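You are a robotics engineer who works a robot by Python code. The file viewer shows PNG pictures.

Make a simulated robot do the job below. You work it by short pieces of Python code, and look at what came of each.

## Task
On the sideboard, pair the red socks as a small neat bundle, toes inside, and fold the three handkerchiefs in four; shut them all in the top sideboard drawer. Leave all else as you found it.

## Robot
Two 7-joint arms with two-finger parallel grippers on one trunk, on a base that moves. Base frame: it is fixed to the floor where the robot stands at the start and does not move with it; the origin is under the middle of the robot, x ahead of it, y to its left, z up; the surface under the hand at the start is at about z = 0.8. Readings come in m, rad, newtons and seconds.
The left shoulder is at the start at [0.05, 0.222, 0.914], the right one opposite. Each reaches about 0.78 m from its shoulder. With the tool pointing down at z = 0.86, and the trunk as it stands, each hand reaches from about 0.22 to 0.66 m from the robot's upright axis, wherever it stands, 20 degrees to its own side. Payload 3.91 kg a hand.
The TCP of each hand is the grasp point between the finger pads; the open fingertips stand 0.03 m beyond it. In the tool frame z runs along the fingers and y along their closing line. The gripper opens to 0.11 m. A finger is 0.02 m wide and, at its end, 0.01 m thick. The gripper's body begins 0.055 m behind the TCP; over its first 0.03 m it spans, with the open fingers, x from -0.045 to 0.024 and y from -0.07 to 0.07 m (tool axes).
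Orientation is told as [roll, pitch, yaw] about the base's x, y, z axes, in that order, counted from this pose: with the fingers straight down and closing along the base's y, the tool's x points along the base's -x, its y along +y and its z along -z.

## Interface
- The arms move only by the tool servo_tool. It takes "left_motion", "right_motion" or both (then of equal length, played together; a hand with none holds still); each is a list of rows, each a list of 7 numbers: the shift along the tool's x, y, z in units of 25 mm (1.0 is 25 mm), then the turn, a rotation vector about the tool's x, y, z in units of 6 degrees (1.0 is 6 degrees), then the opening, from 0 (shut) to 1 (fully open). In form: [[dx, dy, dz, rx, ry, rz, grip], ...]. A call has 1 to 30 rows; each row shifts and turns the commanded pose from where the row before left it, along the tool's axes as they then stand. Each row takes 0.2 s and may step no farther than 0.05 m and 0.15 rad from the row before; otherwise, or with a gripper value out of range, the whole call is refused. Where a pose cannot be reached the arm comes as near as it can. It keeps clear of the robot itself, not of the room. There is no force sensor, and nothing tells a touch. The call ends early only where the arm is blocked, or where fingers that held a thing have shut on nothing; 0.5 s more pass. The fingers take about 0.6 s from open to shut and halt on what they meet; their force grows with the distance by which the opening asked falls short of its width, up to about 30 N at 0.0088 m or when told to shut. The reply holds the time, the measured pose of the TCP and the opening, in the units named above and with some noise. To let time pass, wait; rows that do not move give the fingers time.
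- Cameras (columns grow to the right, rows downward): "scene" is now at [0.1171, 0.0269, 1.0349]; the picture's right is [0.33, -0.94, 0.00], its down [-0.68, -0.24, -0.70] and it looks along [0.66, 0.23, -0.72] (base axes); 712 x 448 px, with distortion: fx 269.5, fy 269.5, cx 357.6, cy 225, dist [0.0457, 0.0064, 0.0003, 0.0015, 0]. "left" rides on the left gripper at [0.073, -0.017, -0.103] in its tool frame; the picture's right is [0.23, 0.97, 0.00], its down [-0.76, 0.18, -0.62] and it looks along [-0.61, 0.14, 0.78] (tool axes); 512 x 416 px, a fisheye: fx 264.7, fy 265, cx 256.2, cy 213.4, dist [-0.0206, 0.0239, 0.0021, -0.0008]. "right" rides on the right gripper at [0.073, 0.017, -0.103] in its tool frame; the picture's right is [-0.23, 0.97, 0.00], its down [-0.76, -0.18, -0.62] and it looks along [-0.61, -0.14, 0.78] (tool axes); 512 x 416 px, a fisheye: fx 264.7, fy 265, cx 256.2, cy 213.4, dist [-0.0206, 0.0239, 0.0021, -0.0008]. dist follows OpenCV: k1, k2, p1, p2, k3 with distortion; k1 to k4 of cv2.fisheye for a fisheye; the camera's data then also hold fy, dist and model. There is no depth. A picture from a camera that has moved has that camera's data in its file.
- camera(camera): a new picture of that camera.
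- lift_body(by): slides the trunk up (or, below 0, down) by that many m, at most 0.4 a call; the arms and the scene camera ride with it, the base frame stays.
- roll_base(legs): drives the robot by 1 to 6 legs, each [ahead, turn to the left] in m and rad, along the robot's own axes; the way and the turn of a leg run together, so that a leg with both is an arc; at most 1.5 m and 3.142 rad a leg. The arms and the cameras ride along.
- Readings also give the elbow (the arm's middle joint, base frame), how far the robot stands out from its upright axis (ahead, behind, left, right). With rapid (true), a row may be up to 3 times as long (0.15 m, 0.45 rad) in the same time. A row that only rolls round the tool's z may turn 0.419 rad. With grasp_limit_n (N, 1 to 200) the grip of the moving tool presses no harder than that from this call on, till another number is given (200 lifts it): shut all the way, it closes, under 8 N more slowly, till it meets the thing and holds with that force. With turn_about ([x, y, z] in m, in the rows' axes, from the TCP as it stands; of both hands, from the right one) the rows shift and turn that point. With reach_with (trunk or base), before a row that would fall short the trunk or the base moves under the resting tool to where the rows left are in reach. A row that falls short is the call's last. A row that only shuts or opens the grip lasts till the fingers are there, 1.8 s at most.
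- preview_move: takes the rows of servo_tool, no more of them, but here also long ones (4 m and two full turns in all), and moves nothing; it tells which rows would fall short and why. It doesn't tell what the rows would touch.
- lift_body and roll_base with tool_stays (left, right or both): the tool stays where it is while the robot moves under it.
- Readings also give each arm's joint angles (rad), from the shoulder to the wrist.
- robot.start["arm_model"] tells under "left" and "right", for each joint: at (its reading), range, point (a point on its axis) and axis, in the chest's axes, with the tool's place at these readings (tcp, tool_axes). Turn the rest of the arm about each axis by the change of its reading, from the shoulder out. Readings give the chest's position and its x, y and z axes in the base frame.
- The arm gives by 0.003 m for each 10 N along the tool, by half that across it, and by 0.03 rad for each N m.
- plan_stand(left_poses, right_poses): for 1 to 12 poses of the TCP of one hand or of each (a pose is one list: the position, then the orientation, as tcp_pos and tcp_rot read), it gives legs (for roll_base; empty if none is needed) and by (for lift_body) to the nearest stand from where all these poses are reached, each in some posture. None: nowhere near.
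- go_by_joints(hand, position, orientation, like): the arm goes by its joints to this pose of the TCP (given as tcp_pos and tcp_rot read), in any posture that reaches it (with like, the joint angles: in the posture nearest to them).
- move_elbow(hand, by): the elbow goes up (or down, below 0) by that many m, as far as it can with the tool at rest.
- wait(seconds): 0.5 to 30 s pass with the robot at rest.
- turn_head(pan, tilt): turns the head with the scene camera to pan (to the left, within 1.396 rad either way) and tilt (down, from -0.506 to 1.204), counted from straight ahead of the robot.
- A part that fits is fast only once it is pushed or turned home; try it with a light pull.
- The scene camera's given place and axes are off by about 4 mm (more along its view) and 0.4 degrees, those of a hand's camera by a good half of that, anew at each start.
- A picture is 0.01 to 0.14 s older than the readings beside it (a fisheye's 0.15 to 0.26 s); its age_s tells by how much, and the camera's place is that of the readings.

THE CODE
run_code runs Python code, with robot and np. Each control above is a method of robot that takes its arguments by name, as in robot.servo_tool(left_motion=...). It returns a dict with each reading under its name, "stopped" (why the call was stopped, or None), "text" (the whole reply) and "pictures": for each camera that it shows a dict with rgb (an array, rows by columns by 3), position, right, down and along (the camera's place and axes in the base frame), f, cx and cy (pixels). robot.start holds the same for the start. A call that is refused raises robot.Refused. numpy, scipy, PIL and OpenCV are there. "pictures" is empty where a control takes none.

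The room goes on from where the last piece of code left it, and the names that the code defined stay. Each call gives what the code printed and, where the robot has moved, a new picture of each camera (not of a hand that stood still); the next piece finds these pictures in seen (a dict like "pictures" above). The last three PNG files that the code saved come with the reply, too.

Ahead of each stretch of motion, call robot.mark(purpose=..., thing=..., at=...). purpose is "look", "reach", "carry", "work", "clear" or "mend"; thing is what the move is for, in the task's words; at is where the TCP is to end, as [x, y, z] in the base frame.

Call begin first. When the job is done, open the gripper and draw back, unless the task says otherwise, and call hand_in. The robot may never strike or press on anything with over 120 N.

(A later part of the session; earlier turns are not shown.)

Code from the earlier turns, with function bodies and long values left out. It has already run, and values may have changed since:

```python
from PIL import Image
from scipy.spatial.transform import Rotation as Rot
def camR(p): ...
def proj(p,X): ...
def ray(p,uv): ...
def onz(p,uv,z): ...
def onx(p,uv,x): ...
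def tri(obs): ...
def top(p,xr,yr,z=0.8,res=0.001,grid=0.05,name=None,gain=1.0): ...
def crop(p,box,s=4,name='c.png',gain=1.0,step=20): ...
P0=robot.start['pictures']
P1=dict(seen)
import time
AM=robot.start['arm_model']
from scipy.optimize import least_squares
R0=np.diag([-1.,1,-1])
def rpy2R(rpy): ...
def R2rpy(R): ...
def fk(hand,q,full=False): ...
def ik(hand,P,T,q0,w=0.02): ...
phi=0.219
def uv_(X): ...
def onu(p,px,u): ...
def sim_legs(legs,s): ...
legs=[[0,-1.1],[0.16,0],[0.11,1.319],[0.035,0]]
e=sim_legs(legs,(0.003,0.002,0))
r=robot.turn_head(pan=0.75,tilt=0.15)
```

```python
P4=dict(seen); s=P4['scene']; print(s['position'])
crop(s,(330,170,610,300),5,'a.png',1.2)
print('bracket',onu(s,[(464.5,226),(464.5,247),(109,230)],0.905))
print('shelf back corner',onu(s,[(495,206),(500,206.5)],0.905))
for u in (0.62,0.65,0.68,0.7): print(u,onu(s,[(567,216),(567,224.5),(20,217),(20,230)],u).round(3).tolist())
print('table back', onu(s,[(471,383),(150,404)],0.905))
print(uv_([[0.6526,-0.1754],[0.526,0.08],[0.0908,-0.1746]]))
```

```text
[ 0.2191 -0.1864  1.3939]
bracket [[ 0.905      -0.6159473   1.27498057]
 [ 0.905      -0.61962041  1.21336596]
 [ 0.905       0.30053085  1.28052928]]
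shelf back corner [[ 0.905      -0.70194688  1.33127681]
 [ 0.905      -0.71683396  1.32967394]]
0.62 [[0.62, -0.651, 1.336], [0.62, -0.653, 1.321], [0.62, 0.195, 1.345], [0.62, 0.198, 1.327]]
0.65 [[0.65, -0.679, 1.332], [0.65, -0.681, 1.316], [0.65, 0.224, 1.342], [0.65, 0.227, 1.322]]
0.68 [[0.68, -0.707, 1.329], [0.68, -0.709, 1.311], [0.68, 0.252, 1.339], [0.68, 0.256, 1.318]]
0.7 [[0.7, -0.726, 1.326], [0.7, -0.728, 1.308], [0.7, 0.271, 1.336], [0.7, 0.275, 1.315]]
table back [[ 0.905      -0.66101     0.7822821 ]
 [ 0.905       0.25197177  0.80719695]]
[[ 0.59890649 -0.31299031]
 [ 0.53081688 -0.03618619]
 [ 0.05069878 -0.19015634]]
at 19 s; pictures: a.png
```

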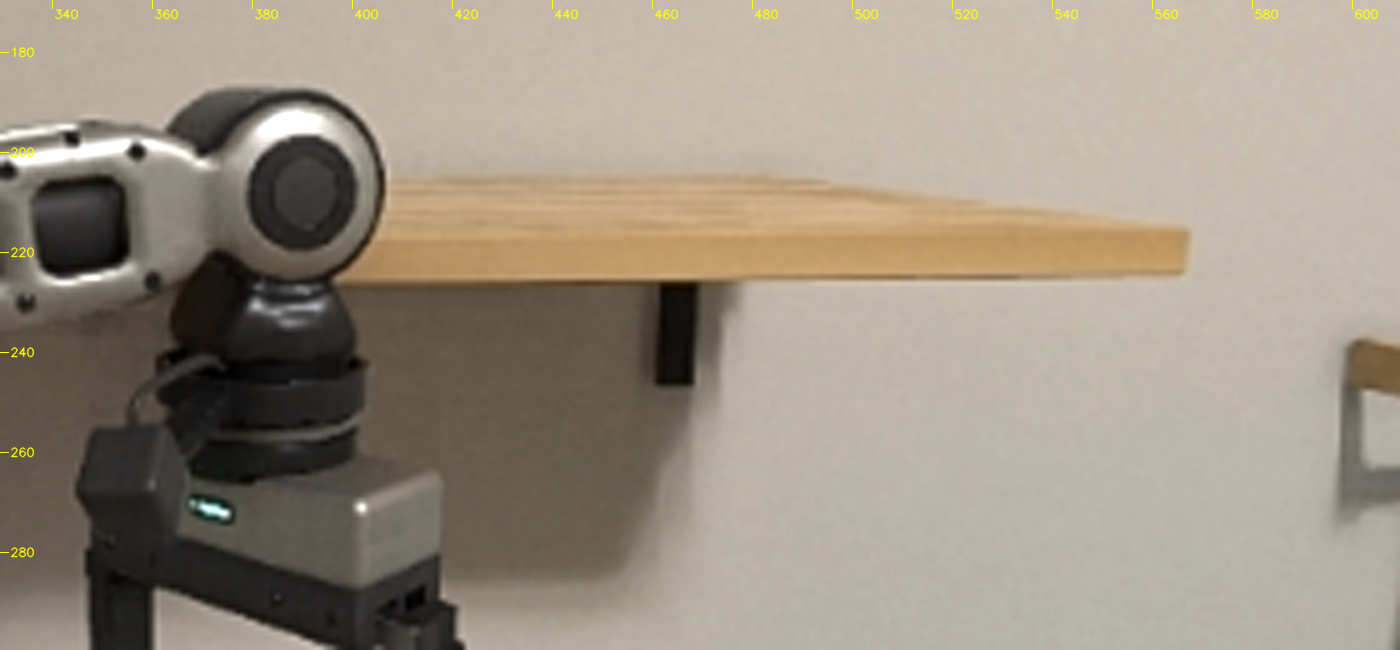

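```python
robot.mark(purpose="reach",thing="red socks",at=[0.67,-0.11,1.0])
r=robot.lift_body(by=-0.15); print(r['stopped'],r['left_tcp_pos'],r['left_elbow'])
r=robot.turn_head(pan=0.0,tilt=0.95)
r=robot.roll_base(legs=[[0.072,0.857],[0.045,0]]); print(r['text'])
```

```text
None [0.6526, -0.1756, 1.0205] [0.527, 0.08, 1.167]
time_s: 26.5
left_tcp_pos: [0.5607, 0.2554, 1.02]
left_tcp_rot: [0.002, 0.0, 0.248]
left_width: 0.11
left_joint angles: [2.222, 0.995, -1.995, 1.59, 1.911, -1.7, 0.541]
left_elbow: [0.282, 0.32, 1.166]
right_tcp_pos: [0.6848, -0.0877, 1.004]
right_tcp_rot: [0.0, 0.0, 0.248]
right_width: 0.11
right_joint angles: [1.859, 0.232, -1.574, 1.285, -1.318, 1.71, -2.073]
right_elbow: [0.594, -0.358, 1.149]
trunk travel left (down, up): [-0.308, 0.175]
robot x, y, heading: [0.2041, -0.1764, 0.247]
stands out: [0.53, 0.29, 0.53, 0.33]
chest position: [0.2058, -0.1764, 1.0656]
chest axes: [[0.9695, 0.245, -0.0003], [-0.245, 0.9695, 0.0], [0.0003, 0.0001, 1.0]]
head pan, tilt: [0.0, 0.948]
at 26 s; pictures: scene, right, left
```

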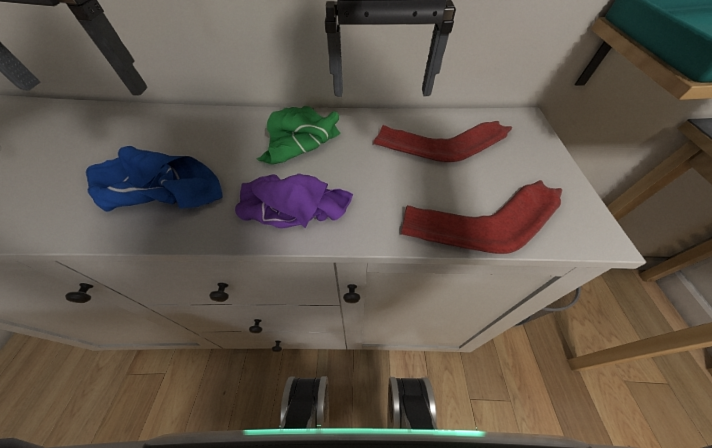

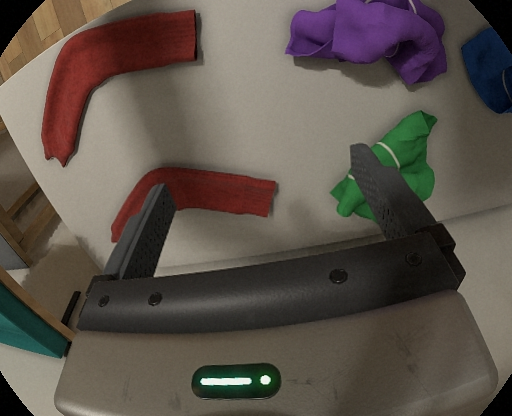

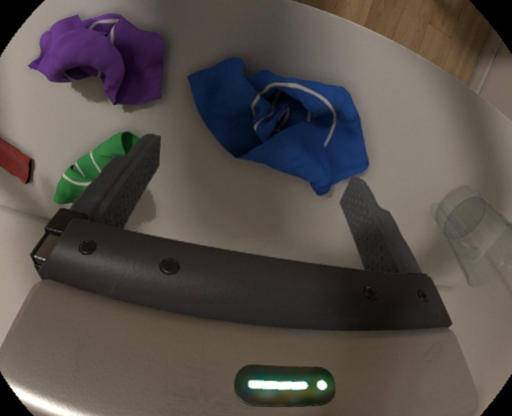

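```python
s=seen['scene']
e=onz(s,[(40,255.5),(200,256.8),(400,258.6),(620,260.5)],0.8); print(e); k=np.polyfit(e[:,1],e[:,0],1); print(k,np.arctan(-k[0]))
crop(s,(0,235,660,285),2.4,'a.png',1.4)
WO=np.array([0.2058,-0.1764,0]); WH=0.225
def RW(): return Rot.from_euler('z',WH).as_matrix()
def toW(X): return (np.asarray(X,float)-WO)@RW()
def toB(X): return np.asarray(X,float)@RW().T+WO
def picW(p):
    q=dict(p); q['position']=toW(p['position'])
    for k in ('right','down','along'): q[k]=np.asarray(p[k])@RW()
    return q
def grab(c): 
    return picW(robot.camera(camera=c)['pictures'][c])
def avg(c,n=3):
    ps=[grab(c) for _ in range(n)]; p=dict(ps[-1]); p['rgb']=np.mean([q['rgb'] for q in ps],0).round().astype(np.uint8); p['position']=np.mean([q['position'] for q in ps],0)
    return p
S={c:picW(p) for c,p in seen.items()}
top(S['scene'],(0.28,0.78),(-0.46,0.14),res=0.0005,name='t0.png',gain=1.4)
top(S['right'],(0.28,0.78),(-0.46,0.14),res=0.0005,name='t1.png',gain=1.4)
```

```text
[[ 0.4054948   0.3644854   0.8       ]
 [ 0.45715018  0.14024133  0.8       ]
 [ 0.52977787 -0.16298985  0.8       ]
 [ 0.6092158  -0.47918615  0.8       ]]
[-0.24156431  0.49210895] 0.2370235666445139
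at 26 s; pictures: a.png, t0.png, t1.png
```

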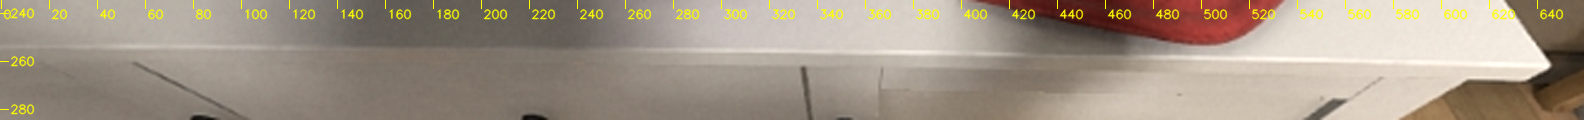

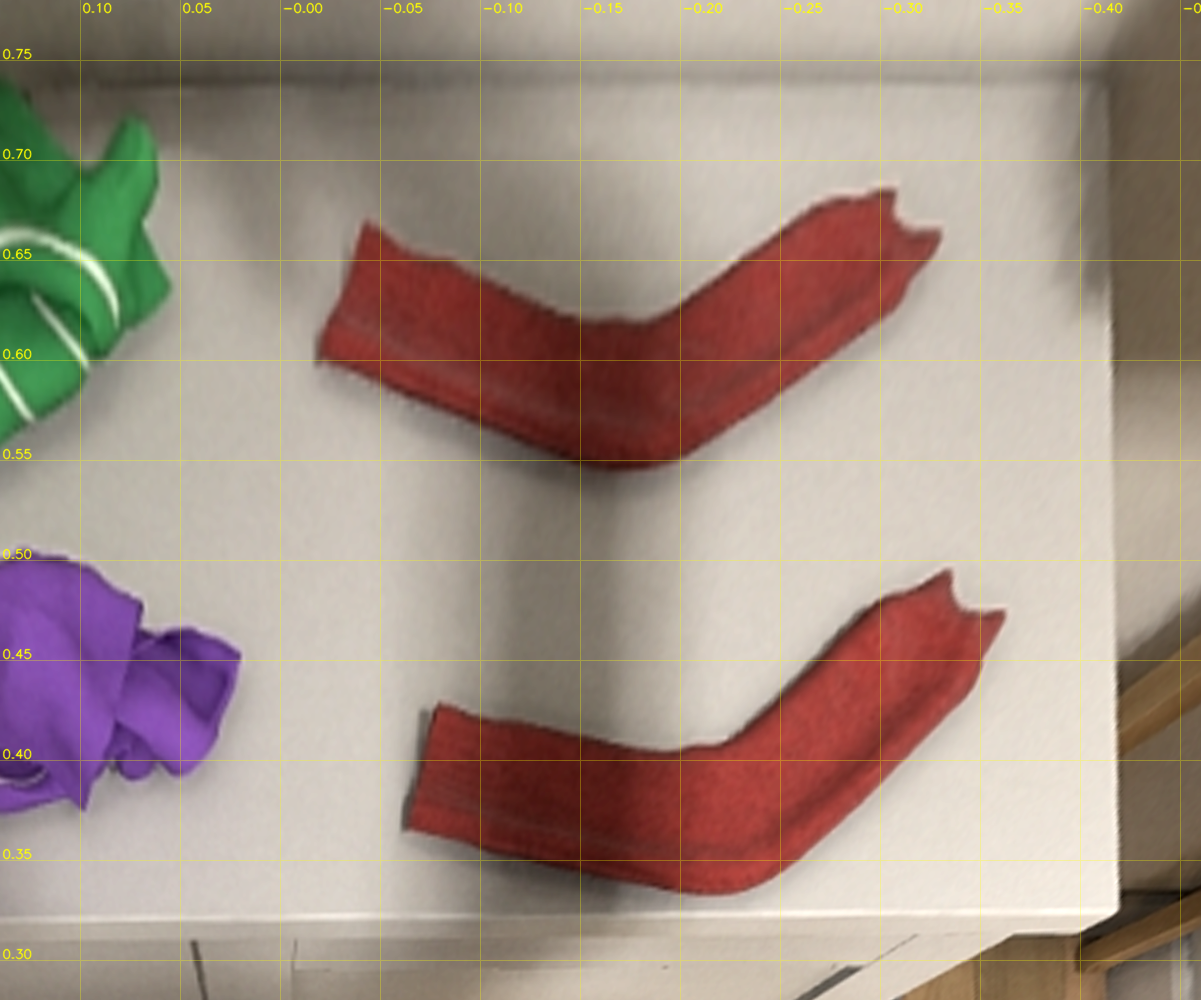

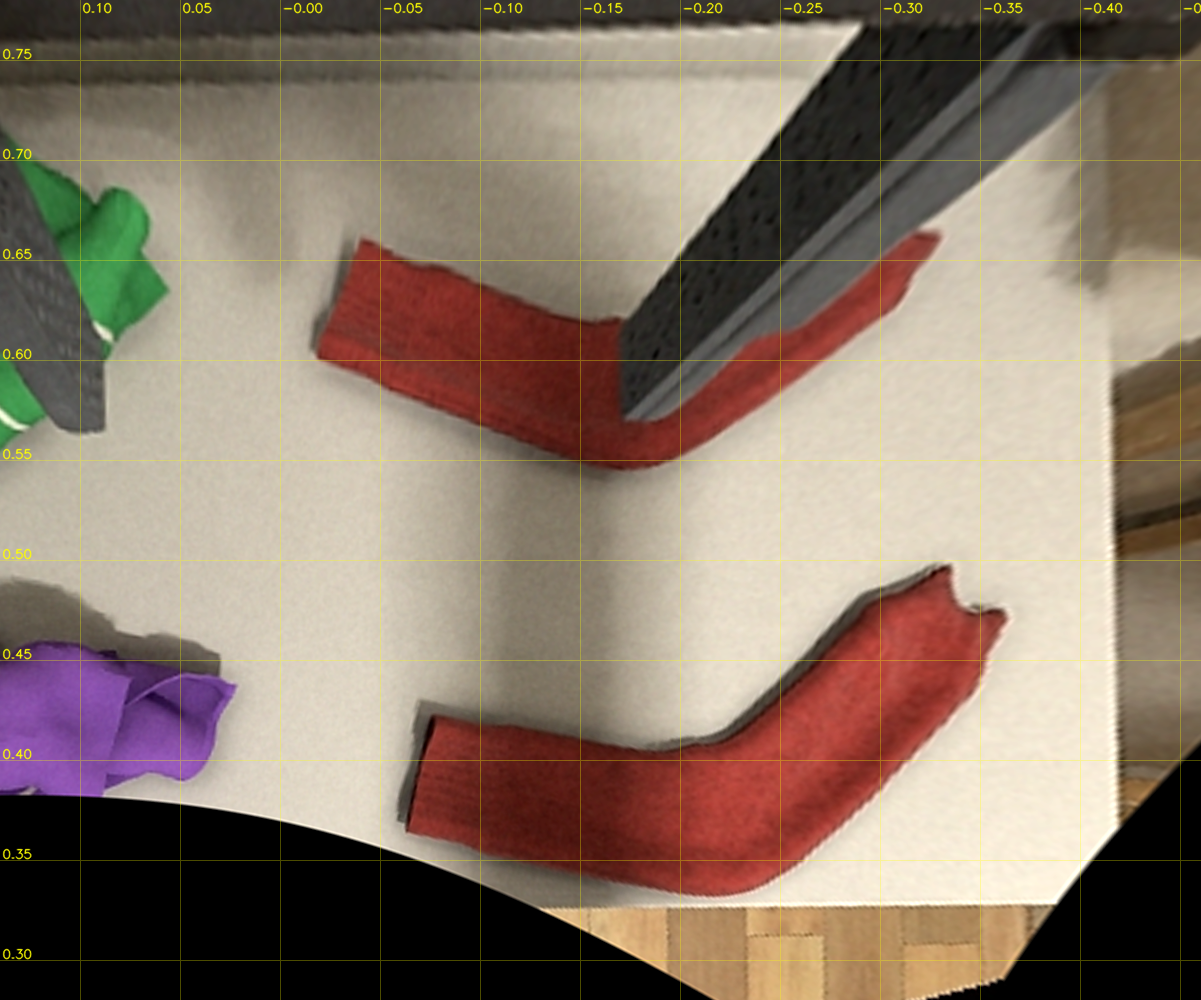

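```python
from scipy.spatial.transform import Slerp
D=np.deg2rad
def ori(yaw=0,tilt=0,roll=0):
    # yaw about vertical; tilt>0: fingers point forward (about the closing line); roll>0: fingers point to the left
    return (Rot.from_euler('z',D(yaw))*Rot.from_euler('y',-D(tilt))*Rot.from_euler('x',D(roll))).as_matrix()@R0
def WP(tip,yaw=0,tilt=0,roll=0,w=None,R=None):
    return dict(tip=np.array(tip,float),R=ori(yaw,tilt,roll) if R is None else R,w=w)
def meas(h,r_=None):
    r_=r_ or LAST
    R=RW().T@rpy2R(r_[h+'_tcp_rot']); p=toW(r_[h+'_tcp_pos'])
    return dict(tip=p+0.03*R[:,2],R=R,w=r_[h+'_width'])
LAST=r
CMD={h:meas(h) for h in ('left','right')}
def sync(hs=('left','right')):
    for h in hs:
        m=meas(h); m['w']=CMD[h]['w']; CMD[h]=m
def tcp(wp): return wp['tip']-0.03*wp['R'][:,2]
def status():
    for h in ('left','right'):
        m=meas(h); c=CMD[h]
        print(h,'tip',m['tip'].round(4),'err(mm)',((m['tip']-c['tip'])*1000).round(1),'rot err',np.rad2deg(Rot.from_matrix(m['R']@c['R'].T).as_rotvec()).round(1),'w',m['w'],'q',np.round(LAST[h+'_joint angles'],2),'elb',toW(LAST[h+'_elbow']).round(2))
    print('chest',toW(LAST['chest position']).round(3),'t',LAST['time_s'],'stopped',LAST['stopped'])
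def build(paths,v=0.035,wv=0.13,n=None):
    K=len(next(iter(paths.values()))); cur={h:dict(CMD[h]) for h in paths}; seq={h:[] for h in paths}
    vs=v if hasattr(v,'__len__') else [v]*K
    for k in range(K):
        tg={}
        N=1
        for h in paths:
            t=dict(paths[h][k]) if paths[h][k] is not None else dict(cur[h])
            if t['w'] is None: t['w']=cur[h]['w']
            tg[h]=t
            a=np.linalg.norm(Rot.from_matrix(t['R']@cur[h]['R'].T).as_rotvec())
            d=max(np.linalg.norm(t['tip']-cur[h]['tip']),np.linalg.norm(tcp(t)-tcp(cur[h])))
            N=max(N,int(np.ceil(d/vs[k]-1e-6)),int(np.ceil(a/wv-1e-6)))
        if n is not None and n[k]: N=max(N,n[k])
        for h in paths:
            rv=Rot.from_matrix(tg[h]['R']@cur[h]['R'].T).as_rotvec()
            for i in range(1,N+1):
                f=i/N
                seq[h].append(dict(tip=cur[h]['tip']*(1-f)+tg[h]['tip']*f,R=Rot.from_rotvec(rv*f).as_matrix()@cur[h]['R'],w=cur[h]['w']*(1-f)+tg[h]['w']*f))
            cur[h]=tg[h]
    return seq
def rows_of(h,sq,start=None):
    c=start or CMD[h]; out=[]
    for t in sq:
        d=c['R'].T@(tcp(t)-tcp(c))/0.025; w=Rot.from_matrix(c['R'].T@t['R']).as_rotvec()/D(6)
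        out.append([float(x) for x in np.r_[d,w,np.clip(t['w']/0.11,0,1)]]); c=t
    return out
def mark(purpose,thing,wp): robot.mark(purpose=purpose,thing=thing,at=[round(float(x),3) for x in toB(tcp(wp))])
def preview(L=None,R=None,v=0.035,wv=0.13,n=None):
    paths={h:p for h,p in (('left',L),('right',R)) if p}
    N=len(next(iter(build(paths,v,wv,n).values())))
    seq=build(paths,v,wv,n) if N<=30 else build(paths,0.1,0.4)
    x=robot.preview_move(**{h+'_motion':rows_of(h,seq[h]) for h in paths}); print(N,'rows:',x['text'][:900])
def move(L=None,R=None,v=0.035,wv=0.13,n=None,why=None,quiet=False,**kw):
    global LAST
    paths={h:p for h,p in (('left',L),('right',R)) if p}
    seq=build(paths,v,wv,n); N=len(next(iter(seq.values())))
    if why: mark(why[0],why[1],seq[why[2] if len(why)>2 else list(paths)[-1]][-1])
    ch=int(np.ceil(N/np.ceil(N/30)))
    for i in range(0,N,ch):
        LAST=robot.servo_tool(**{h+'_motion':rows_of(h,seq[h][i:i+ch]) for h in paths},**kw)
        for h in paths: CMD[h]=seq[h][i:i+ch][-1]
        if LAST['stopped'] or 'short' in LAST['text']:
            print('!!',[l for l in LAST['text'].split('\n') if 'short' in l or 'stopped' in l]); sync(list(paths)); status(); return False
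    if not quiet: status()
    return True
def rel(h,d=(0,0,0),w=None,R=None):
    c=CMD[h]; return dict(tip=c['tip']+np.array(d,float),R=c['R'] if R is None else R,w=w)
status()
gL=np.array([0.607,-0.078]); gR=np.array([0.627,-0.258])
L=[WP([0.53,0.08,0.95],-14,12,w=0.07),WP([*gL,0.87],-21,22,w=0.04),WP([*gL,0.80],-21,22)]
R=[WP([0.56,-0.20,0.93],20,6,w=0.07),WP([*gR,0.87],33,12,w=0.04),WP([*gR,0.80],33,12)]
preview(L,R)
```

```text
left tip [0.4423 0.3418 0.99  ] err(mm) [0. 0. 0.] rot err [0. 0. 0.] w 0.11 q [ 2.22  1.   -2.    1.59  1.91 -1.7   0.54] elb [0.19 0.47 1.17]
right tip [ 0.4867 -0.0204  0.974 ] err(mm) [0. 0. 0.] rot err [0. 0. 0.] w 0.11 q [ 1.86  0.23 -1.57  1.28 -1.32  1.71 -2.07] elb [ 0.34 -0.26  1.15]
chest [0.    0.    1.066] t 26.5 stopped None
16 rows: right hand would fall short: row 11, 12, 13, 14 (row 11: joint 7 at its end (1 is at the shoulder); short by 0.008 m and 0.017 rad; another posture of the arm reaches the last pose; with reach_with the robot looks for a place from which the rows are in reach)
at 26 s; pictures: scene
```

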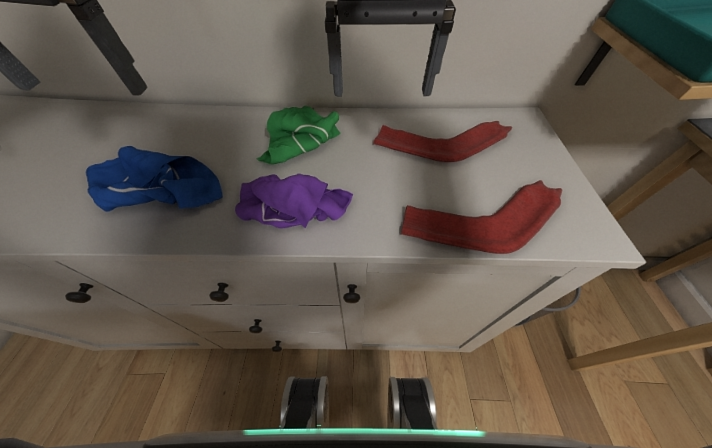

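```python
def chest():
    return toW(LAST['chest position']), RW().T@np.array(LAST['chest axes']).T
def fkW(h,q):
    c,Rc=chest(); P,T,pts=fk(h,q,True); return Rc@P+c,Rc@T,[Rc@p+c for p in pts]
def ikW(h,wp,q0=None,w=0.02):
    c,Rc=chest(); q0=np.array(LAST[h+'_joint angles']) if q0 is None else np.array(q0)
    return ik(h,Rc.T@(tcp(wp)-c),Rc.T@wp['R'],q0,w)
print(np.array(LAST['chest axes']), fkW('right',LAST['right_joint angles'])[0], tcp(CMD['right']))
q0=np.array(LAST['right_joint angles']); qf=q0.copy(); qf[4]+=np.pi; qf[5]*=-1; qf[6]+=np.pi
tg=WP([0.57,-0.25,0.89],28,8)
q1,ep,er=ikW('right',tg,qf); print(q1.round(2),ep,er)
for f in np.linspace(0,1,9):
    P,T,pts=fkW('right',q0*(1-f)+q1*f); print(round(f,2),'tcp',P.round(3),'wrist',pts[5].round(3),'cam',(P+T@[0.073,0.017,-0.103]).round(3))
```

```text
[[ 9.695e-01  2.450e-01 -3.000e-04]
 [-2.450e-01  9.695e-01  0.000e+00]
 [ 3.000e-04  1.000e-04  1.000e+00]] [ 0.48614311 -0.02014591  1.00359236] [ 0.48671591 -0.02040371  1.004     ]
[ 1.7   0.74 -1.65  1.29  1.65 -1.47  0.08] 1.3943872452404679e-05 0.00011920551908207728
0.0 tcp [ 0.486 -0.02   1.004] wrist [ 0.486 -0.02   1.194] cam [ 0.413 -0.005  1.107]
0.12 tcp [0.477 0.048 1.024] wrist [ 0.501 -0.049  1.185] cam [0.428 0.028 1.14 ]
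0.25 tcp [0.499 0.088 1.086] wrist [ 0.513 -0.079  1.176] cam [0.476 0.028 1.196]
0.38 tcp [0.561 0.077 1.151] wrist [ 0.524 -0.109  1.166] cam [ 0.552 -0.02   1.233]
0.5 tcp [0.642 0.014 1.176] wrist [ 0.532 -0.139  1.156] cam [ 0.622 -0.105  1.217]
0.62 tcp [ 0.704 -0.078  1.142] wrist [ 0.538 -0.17   1.144] cam [ 0.65  -0.193  1.15 ]
0.75 tcp [ 0.714 -0.167  1.061] wrist [ 0.542 -0.202  1.133] cam [ 0.621 -0.254  1.068]
0.88 tcp [ 0.662 -0.226  0.972] wrist [ 0.544 -0.233  1.12 ] cam [ 0.553 -0.277  1.015]
1.0 tcp [ 0.566 -0.252  0.92 ] wrist [ 0.543 -0.264  1.108] cam [ 0.482 -0.278  1.012]
at 26 s; pictures: none, as the robot has not moved
```

```python
for tip in ([0.42,-0.27,0.91],[0.38,-0.25,0.92]):
    tg=WP(tip,25,8)
    q1,ep,er=ikW('right',tg,qf); print(q1.round(2),ep,er)
    for f in np.linspace(0,1,9):
        P,T,pts=fkW('right',q0*(1-f)+q1*f)
        ex=np.array([P+T@v for v in ([0,0.07,0.03],[0,-0.07,0.03],[-0.045,0.07,-0.055],[-0.045,-0.07,-0.055],[0.10,0.017,-0.11])])
        print(round(f,2),'tcp',P.round(3),'max',ex.max(0).round(3),'minz',ex[:,2].min().round(3))
```

```text
[ 1.79  1.18 -1.61  2.01  1.66 -1.55  0.42] 2.3400672340893195e-05 0.00014316374176500337
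0.0 tcp [ 0.486 -0.02   1.004] max [0.533 0.051 1.114] minz 0.974
0.12 tcp [0.463 0.038 1.027] max [0.537 0.111 1.157] minz 0.97
0.25 tcp [0.464 0.069 1.092] max [0.553 0.12  1.226] minz 1.045
0.38 tcp [0.502 0.054 1.16 ] max [0.575 0.093 1.268] minz 1.119
0.5 tcp [ 0.561 -0.005  1.189] max [0.625 0.042 1.24 ] minz 1.103
0.62 tcp [ 0.606 -0.089  1.157] max [ 0.637 -0.063  1.227] minz 1.081
0.75 tcp [ 0.602 -0.171  1.078] max [ 0.66  -0.127  1.175] minz 1.009
0.88 tcp [ 0.534 -0.232  0.991] max [ 0.596 -0.16   1.083] minz 0.942
1.0 tcp [ 0.416 -0.272  0.94 ] max [ 0.479 -0.193  1.035] minz 0.91
[ 1.81  1.22 -1.58  2.17  1.69 -1.59  0.55] 2.6128926314559764e-05 0.00014732108124304987
0.0 tcp [ 0.486 -0.02   1.004] max [0.533 0.051 1.114] minz 0.974
0.12 tcp [0.457 0.04  1.029] max [0.532 0.113 1.159] minz 0.972
0.25 tcp [0.45  0.072 1.096] max [0.54  0.123 1.231] minz 1.051
0.38 tcp [0.479 0.06  1.167] max [0.552 0.096 1.272] minz 1.122
0.5 tcp [0.532 0.006 1.197] max [0.594 0.05  1.249] minz 1.109
0.62 tcp [ 0.574 -0.07   1.166] max [ 0.6   -0.048  1.236] minz 1.093
0.75 tcp [ 0.567 -0.145  1.087] max [ 0.627 -0.104  1.185] minz 1.021
0.88 tcp [ 0.496 -0.205  1.001] max [ 0.559 -0.136  1.091] minz 0.955
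1.0 tcp [ 0.376 -0.252  0.95 ] max [ 0.439 -0.173  1.045] minz 0.92
at 26 s; pictures: none, as the robot has not moved
```

```python
def byjoints(h,wp,like):
    global LAST
    LAST=robot.go_by_joints(hand=h,position=[float(x) for x in toB(tcp(wp))],orientation=[float(x) for x in R2rpy(RW()@wp['R'])],like=[float(x) for x in like])
    w=CMD[h]['w']; CMD[h]=dict(wp); CMD[h]['w']=w
    print(LAST['stopped'])
tg=WP([0.42,-0.27,0.91],25,8); q1,ep,er=ikW('right',tg,qf)
mark('reach','red sock',tg)
byjoints('right',tg,q1); status()
L=[WP([0.53,0.06,0.93],-14,12,w=0.07),WP([*gL,0.835],-21,22,w=0.04)]
R=[WP([0.55,-0.265,0.88],30,10,w=0.07),WP([*gR,0.835],33,12,w=0.04)]
preview(L,R)
```

```text
None
left tip [0.4422 0.3418 0.9903] err(mm) [-0.1  0.   0.3] rot err [0. 0. 0.] w 0.11 q [ 2.23  0.99 -2.01  1.59  1.92 -1.69  0.54] elb [0.18 0.47 1.17]
right tip [ 0.4201 -0.2699  0.9105] err(mm) [0.1 0.1 0.5] rot err [ 0.2 -0.1 -0.1] w 0.11 q [ 1.76  1.18 -1.57  2.01  1.65 -1.56  0.42] elb [ 0.19 -0.49  1.09]
chest [-0.    -0.     1.066] t 31.6 stopped None
15 rows: every row is in reach
at 32 s; pictures: scene, right
```

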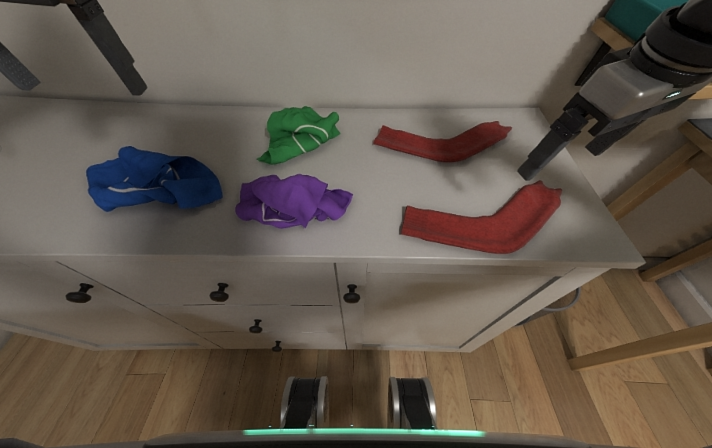

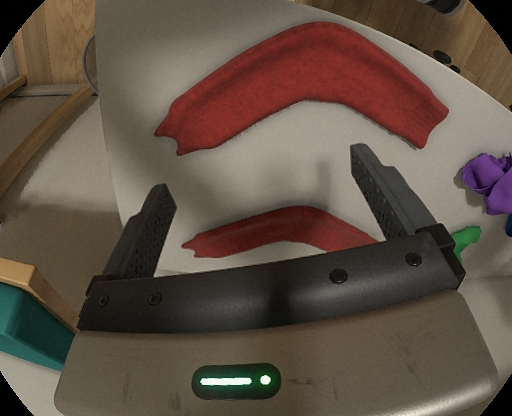

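```python
S1={c:picW(p) for c,p in seen.items()}
L=[WP([0.53,0.06,0.93],-14,12,w=0.07),WP([*gL,0.825],-21,22,w=0.04)]
R=[WP([0.55,-0.265,0.88],30,10,w=0.07),WP([*gR,0.825],33,12,w=0.04)]
move(L,R,why=('reach','rear red sock'))
```

```text
left tip [ 0.6073 -0.0785  0.8261] err(mm) [ 0.3 -0.5  1.1] rot err [-0.2  0.2 -0.1] w 0.04 q [ 1.64 -0.18 -1.92  0.77  1.68 -1.05  0.59] elb [0.34 0.16 1.08]
right tip [ 0.6269 -0.2579  0.8245] err(mm) [-0.1  0.1 -0.5] rot err [-0.1  0.2 -0.1] w 0.04 q [ 1.52  0.61 -1.55  0.96  1.58 -1.33 -0.21] elb [ 0.31 -0.37  1.05]
chest [-0.     0.     1.066] t 35.2 stopped None
at 35 s; pictures: scene, right, left
```

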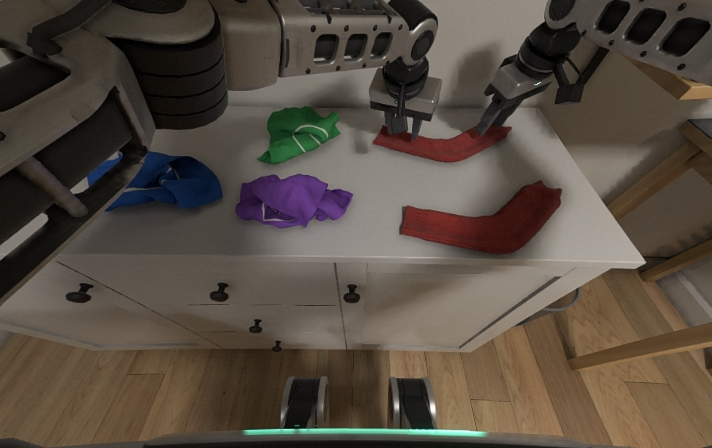

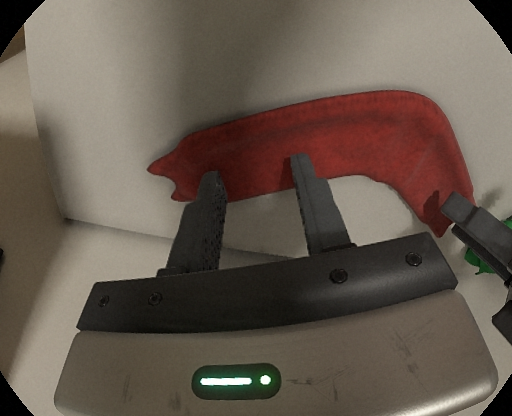

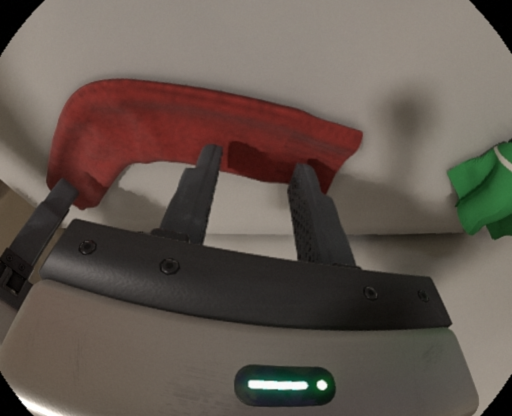

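```python
S2={c:picW(p) for c,p in seen.items()}
def overlay(p,pts,col=(0,255,255)):
    q=dict(p); im=p['rgb'].copy()
    for u,v in proj(p,pts):
        if 0<=u<im.shape[1]-1 and 0<=v<im.shape[0]-1: im[int(round(v)),int(round(u))]=col
    q['rgb']=im; return q
def tips(h,dz=0):
    m=meas(h); w=m['w']/2
    return np.array([m['tip']+m['R']@[a,sg*(w+b),dz] for sg in (1,-1) for a in (-0.01,0.01) for b in (0,0.01)])
a=crop(overlay(S2['right'],tips('right')),(130,110,340,230),5,None,1.6)
b=crop(overlay(S2['left'],tips('left')),(180,110,390,230),5,None,1.6)
Image.fromarray(np.vstack([a,b])).save('a.png')
a=crop(S1['right'],(140,100,220,270),5,None,1.5); b=crop(S['right'],(20,110,130,280),5,None,1.5); c=crop(S['right'],(230,110,310,280),5,None,1.5)
Image.fromarray(np.hstack([a,b,c])).save('b.png')
```

```text
at 35 s; pictures: a.png, b.png
```

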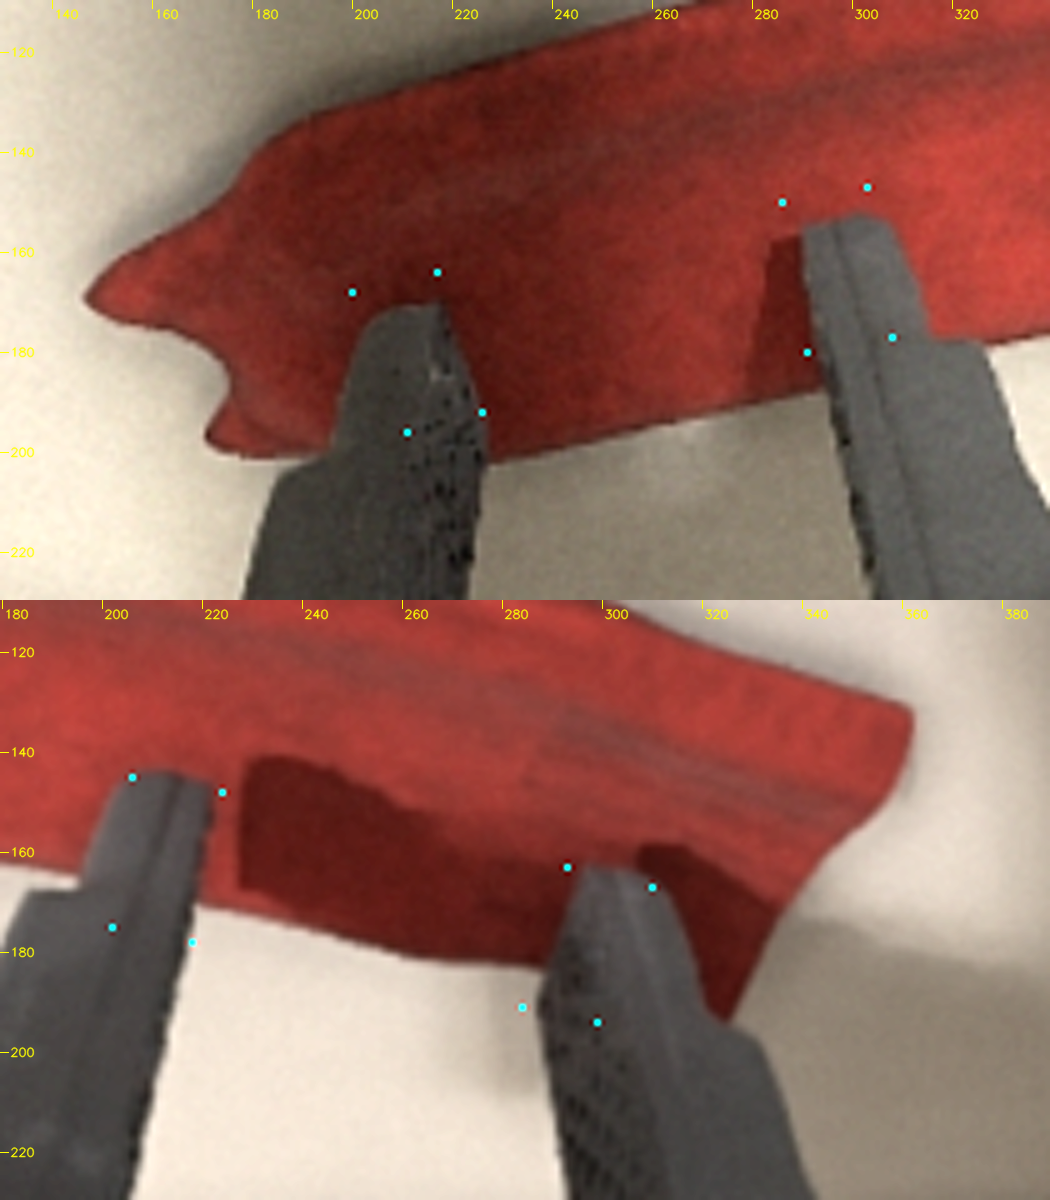

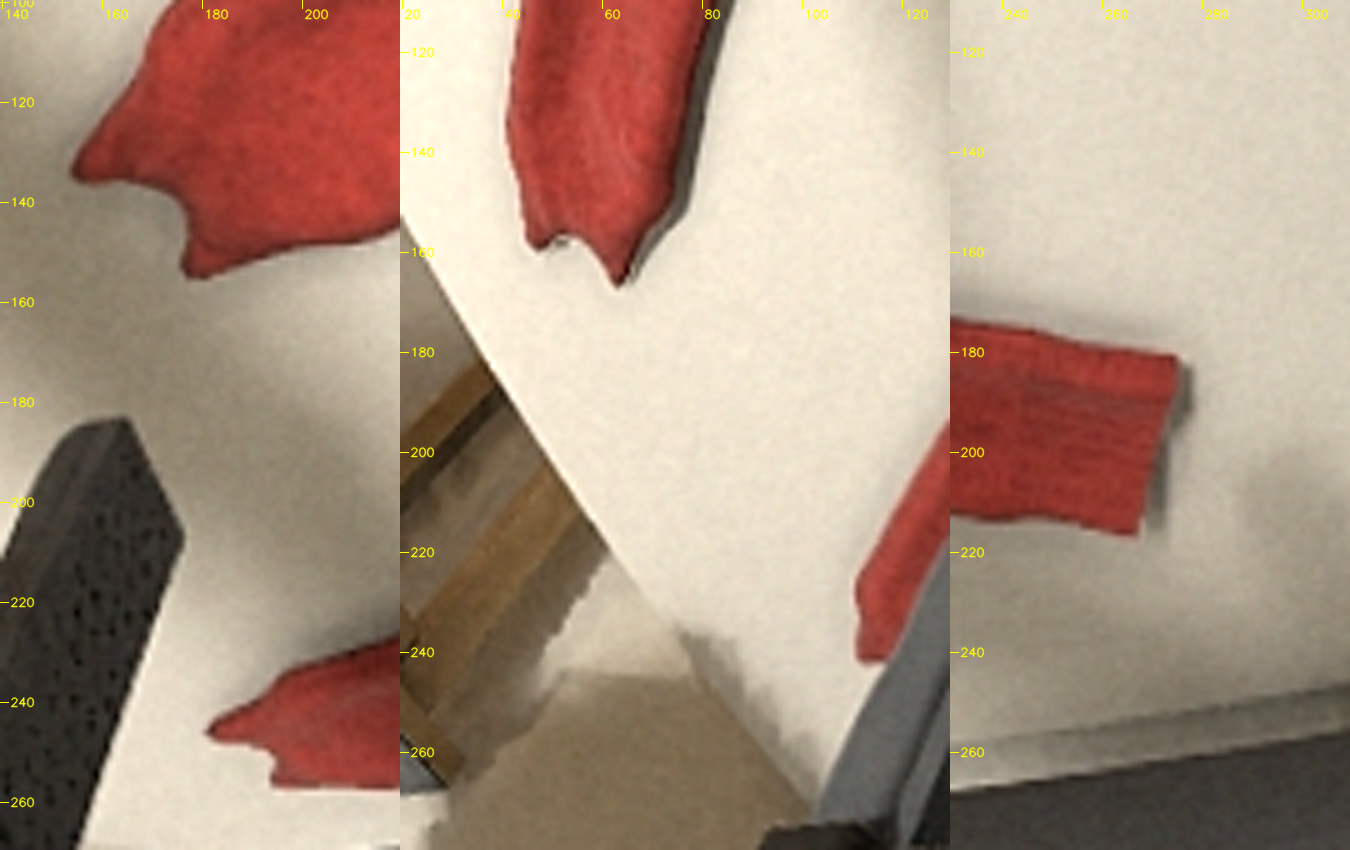

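```python
print(tri([(S2['right'],(147,169.5)),(S1['right'],(180.7,246)),(S['right'],(111,242))]))
print(tri([(S1['right'],(154,135)),(S['right'],(46.5,159.5))]))
print(tri([(S1['right'],(176.5,154.5)),(S['right'],(63,167))]))
print(tri([(S2['left'],(362,131.5)),(S['right'],(275.3,181))]))
print(tri([(S2['left'],(325,194)),(S['right'],(267,216.5))]))
t0=time.time()
move([WP([*gL,0.8045],-21,22)],[WP([*gR,0.803],33,12)],v=0.008,why=('reach','rear red sock'))
print(time.time()-t0)
```

```text
(array([ 0.66190598, -0.32848824,  0.79989819]), [0.005260161912925739, 0.0047639672633378585, 0.0019183226662383389])
(array([ 0.47390895, -0.362676  ,  0.79797898]), [0.0014795454379283894, 0.0014795454379285741])
(array([ 0.49759619, -0.33811714,  0.79529282]), [0.0015304810914603842, 0.0015304810914602768])
(array([ 0.5951031 , -0.01672537,  0.80887914]), [0.001176223917233922, 0.0011762239172340516])
(array([ 0.64601668, -0.0369151 ,  0.8169458 ]), [0.0013569106081077423, 0.0013569106081079082])
left tip [ 0.6076 -0.0778  0.806 ] err(mm) [0.6 0.2 1.5] rot err [-0.1  0.1 -0. ] w 0.04 q [ 1.6  -0.18 -1.93  0.75  1.65 -1.02  0.59] elb [0.34 0.16 1.07]
right tip [ 0.627  -0.2583  0.8042] err(mm) [ 0.  -0.3  1.2] rot err [-0.   0.1 -0.1] w 0.04 q [ 1.48  0.6  -1.55  0.94  1.57 -1.29 -0.22] elb [ 0.31 -0.37  1.04]
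chest [-0.     0.     1.066] t 36.2 stopped None
2.443490505218506
at 36 s; pictures: scene, right, left
```

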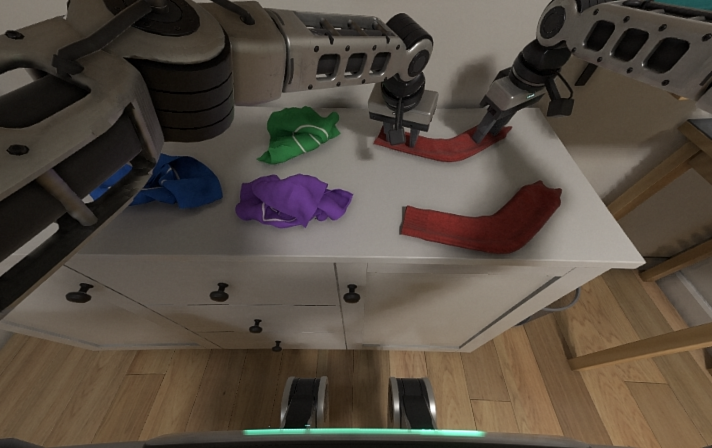

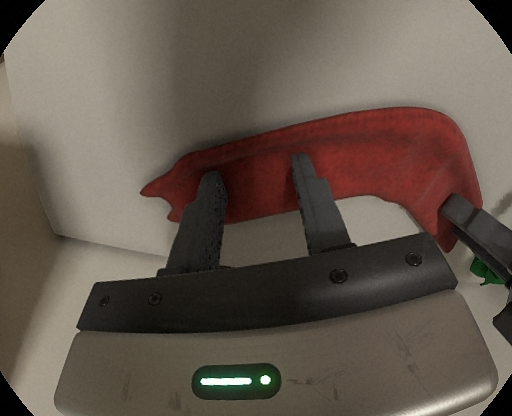

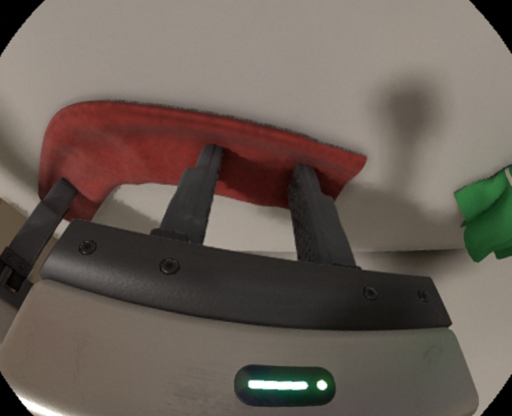

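```python
move([WP([*gL,0.7995],-21,22)],[WP([*gR,0.798],33,12)],v=0.008,why=('reach','rear red sock'))
```

```text
left tip [ 0.6075 -0.0777  0.8057] err(mm) [0.5 0.3 6.2] rot err [-0.2 -0.2 -0. ] w 0.04 q [ 1.6  -0.18 -1.93  0.75  1.65 -1.01  0.59] elb [0.34 0.16 1.07]
right tip [ 0.6269 -0.2583  0.8041] err(mm) [-0.1 -0.3  6.1] rot err [-0.  -0.1 -0.2] w 0.04 q [ 1.47  0.6  -1.55  0.94  1.57 -1.29 -0.22] elb [ 0.31 -0.37  1.04]
chest [-1.000e-03  0.000e+00  1.066e+00] t 36.6 stopped None
at 37 s; pictures: scene
```

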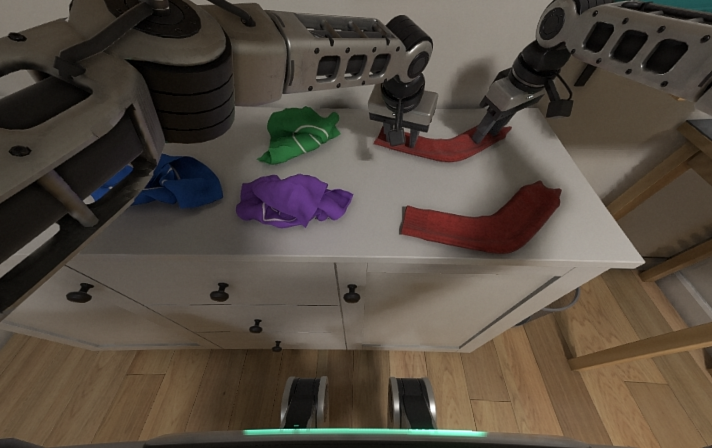

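```python
move([WP([*gL,0.8045],-21,22,w=0.04),WP([*gL,0.8045],-21,22,w=0.0),None],[WP([*gR,0.803],33,12,w=0.04),WP([*gR,0.803],33,12,w=0.0),None],n=[1,7,2],why=('reach','rear red sock'))
move([rel('left',(-0.01,0,0.045))],[rel('right',(-0.01,0,0.045))],v=0.015,why=('carry','rear red sock'))
```

```text
left tip [ 0.6066 -0.079   0.8062] err(mm) [-0.4 -1.   1.7] rot err [-0.2 -0.2 -0.1] w 0.0029 q [ 1.6  -0.18 -1.93  0.76  1.64 -1.01  0.6 ] elb [0.34 0.16 1.07]
right tip [ 0.6269 -0.2564  0.8043] err(mm) [-0.1  1.6  1.3] rot err [ 0.1 -0.2  0. ] w 0.0025 q [ 1.47  0.6  -1.54  0.95  1.57 -1.29 -0.21] elb [ 0.31 -0.37  1.04]
chest [-0.    -0.     1.066] t 40.1 stopped None
left tip [ 0.5965 -0.0793  0.849 ] err(mm) [-0.5 -1.3 -0.5] rot err [-0.2 -0.1 -0.2] w 0.0029 q [ 1.71 -0.14 -1.93  0.88  1.69 -1.06  0.65] elb [0.34 0.17 1.1 ]
right tip [ 0.6171 -0.2566  0.8471] err(mm) [ 0.1  1.4 -0.9] rot err [ 0.1 -0.   0. ] w 0.0025 q [ 1.55  0.65 -1.55  1.05  1.59 -1.36 -0.16] elb [ 0.31 -0.38  1.06]
chest [ 0.    -0.     1.067] t 41.4 stopped None
at 41 s; pictures: scene, right, left
```

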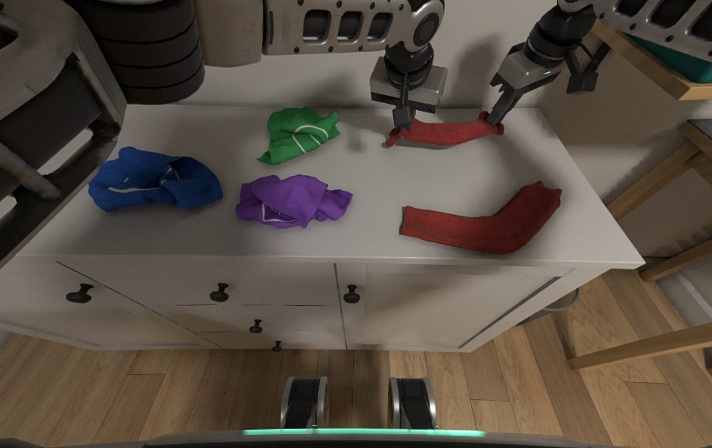

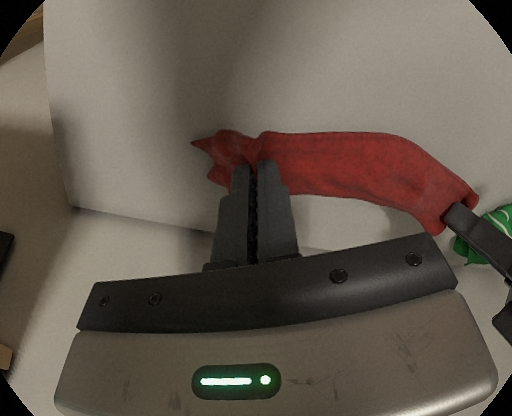

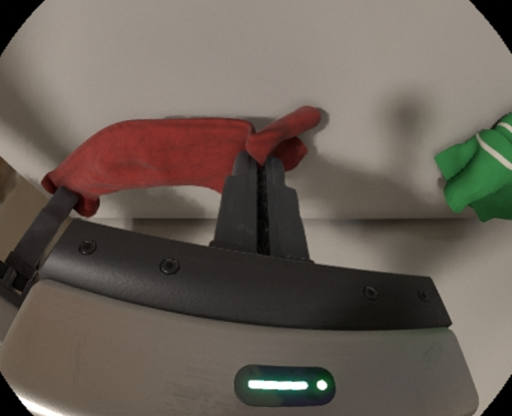

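```python
aL=np.array([0.378,-0.127]); aR=np.array([0.427,-0.290])
L=[WP([0.50,-0.10,0.865],-16,22),WP([*aL,0.85],-11.3,22)]
R=[WP([0.535,-0.272,0.865],38,12),WP([*aR,0.85],42.7,12)]
preview(L,R)
move(L,R,v=0.03,why=('carry','rear red sock'))
S3={c:grab(c) for c in ('scene','left','right')}
top(S3['scene'],(0.28,0.56),(-0.42,0.02),res=0.0004,z=0.81,name='t0.png',gain=1.5)
```

```text
7 rows: every row is in reach
left tip [ 0.3784 -0.1272  0.8507] err(mm) [ 0.4 -0.2  0.7] rot err [-0.1  0.   0.1] w 0.0029 q [ 1.99 -0.21 -1.93  1.69  1.54 -1.12  1.69] elb [0.31 0.15 1.18]
right tip [ 0.4272 -0.2899  0.8499] err(mm) [ 0.2  0.1 -0.1] rot err [0.2 0.  0. ] w 0.0025 q [ 1.55  1.28 -1.55  1.99  1.57 -1.36 -0.02] elb [ 0.17 -0.5   1.06]
chest [0.    0.    1.066] t 43.9 stopped None
at 44 s; pictures: scene, right, left, t0.png
```

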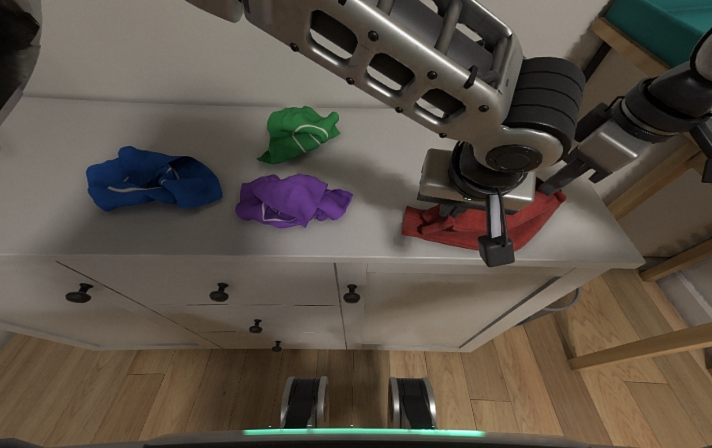

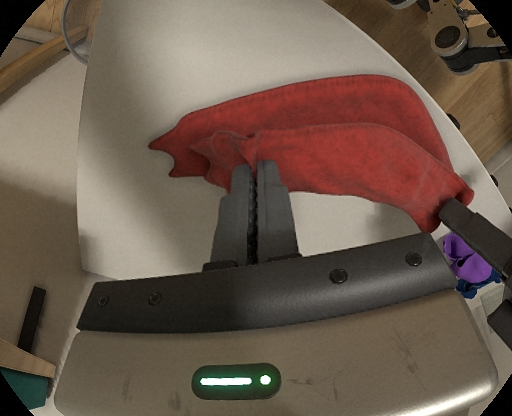

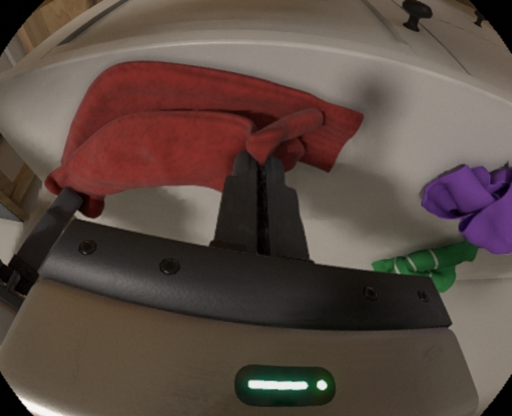

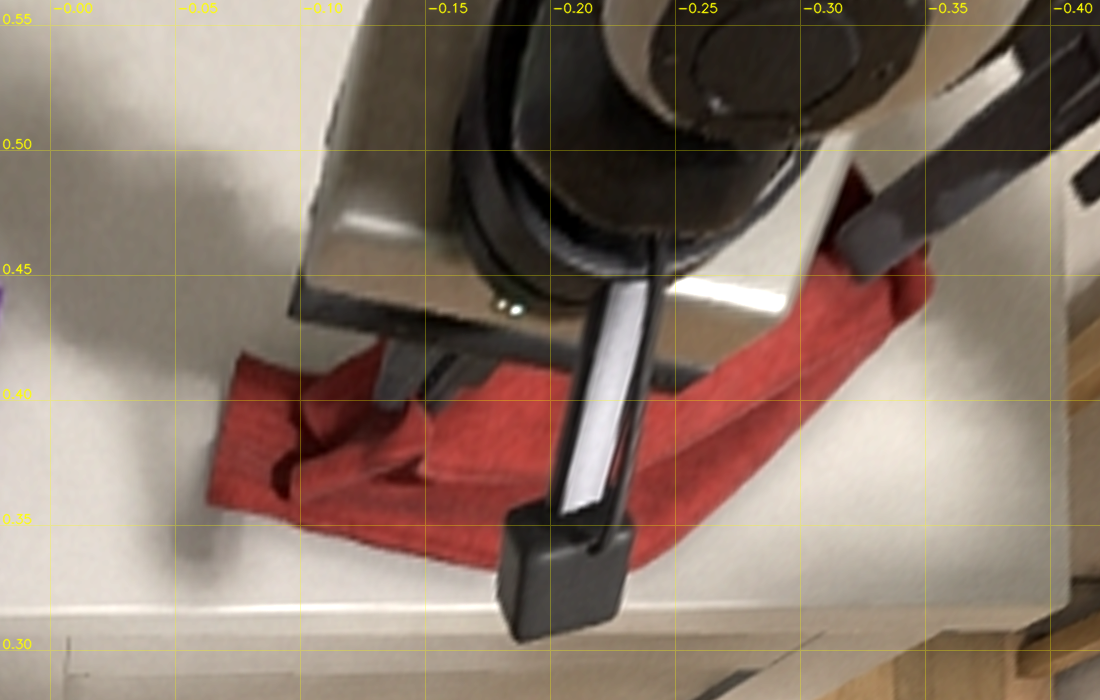

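```python
aL=np.array([0.377,-0.128]); aR=np.array([0.423,-0.288])
move([WP([*aL,0.817],-11.3,22)],[WP([*aR,0.815],42.7,12)],v=0.012,why=('carry','rear red sock'),quiet=True)
move([rel('left',w=0.045),None,WP([0.385,-0.122,0.86],-11.3,20)],[rel('right',w=0.045),None,WP([0.425,-0.292,0.86],42.7,12)],n=[4,1,3],why=('clear','rear red sock'))
```

```text
left tip [ 0.3853 -0.1224  0.8605] err(mm) [ 0.3 -0.4  0.5] rot err [-0.2 -0.1  0.1] w 0.0448 q [ 1.99 -0.17 -1.92  1.66  1.6  -1.13  1.62] elb [0.31 0.16 1.18]
right tip [ 0.4252 -0.2919  0.8603] err(mm) [0.2 0.1 0.3] rot err [0.2 0.1 0. ] w 0.0445 q [ 1.55  1.29 -1.52  1.99  1.59 -1.4  -0.02] elb [ 0.16 -0.5   1.06]
chest [ 0.    -0.     1.065] t 52.6 stopped None
at 53 s; pictures: scene, right, left
```

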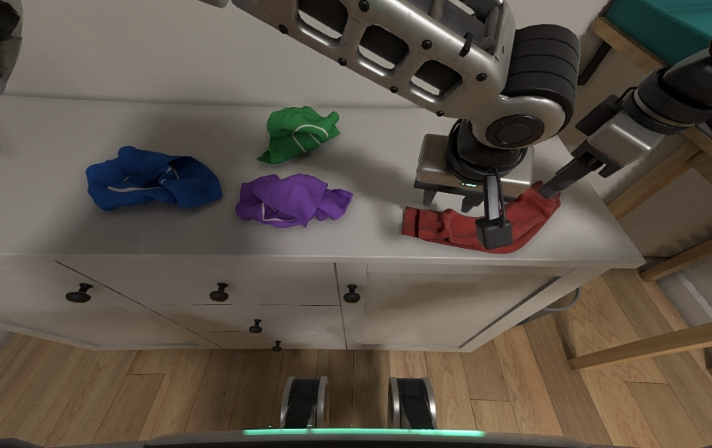

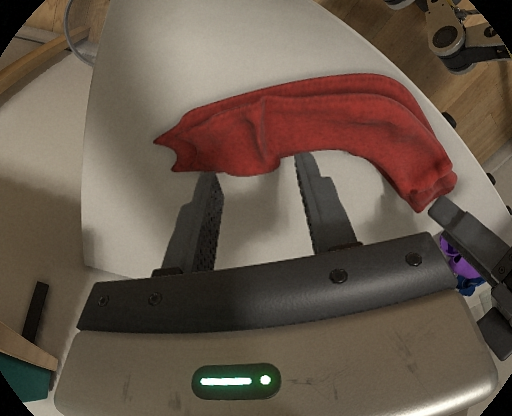

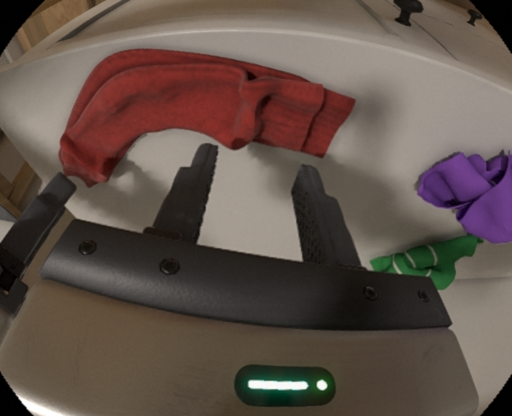

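```python
def fix(c,p):
    q=dict(p)
    if c=='right': q['position']=p['position']-0.0024*np.asarray(p['down'])-0.0008*np.asarray(p['right'])
    if c=='left': q['position']=p['position']+0.0016*np.asarray(p['down'])
    return q
def grab(c): return fix(c,picW(robot.camera(camera=c)['pictures'][c]))
def snap(cs=('scene','left','right'),n=2): return {c:avg(c,n) for c in cs}
S4=snap()
a=top(S4['left'],(0.30,0.53),(-0.40,-0.02),res=0.0004,z=0.81,gain=1.7); b=top(S4['right'],(0.30,0.53),(-0.40,-0.02),res=0.0004,z=0.81,gain=1.7)
Image.fromarray(np.vstack([a,b])).save('t0.png')
crop(S4['scene'],(390,160,580,270),6,'a.png',1.8)
```

```text
at 53 s; pictures: t0.png, a.png
```

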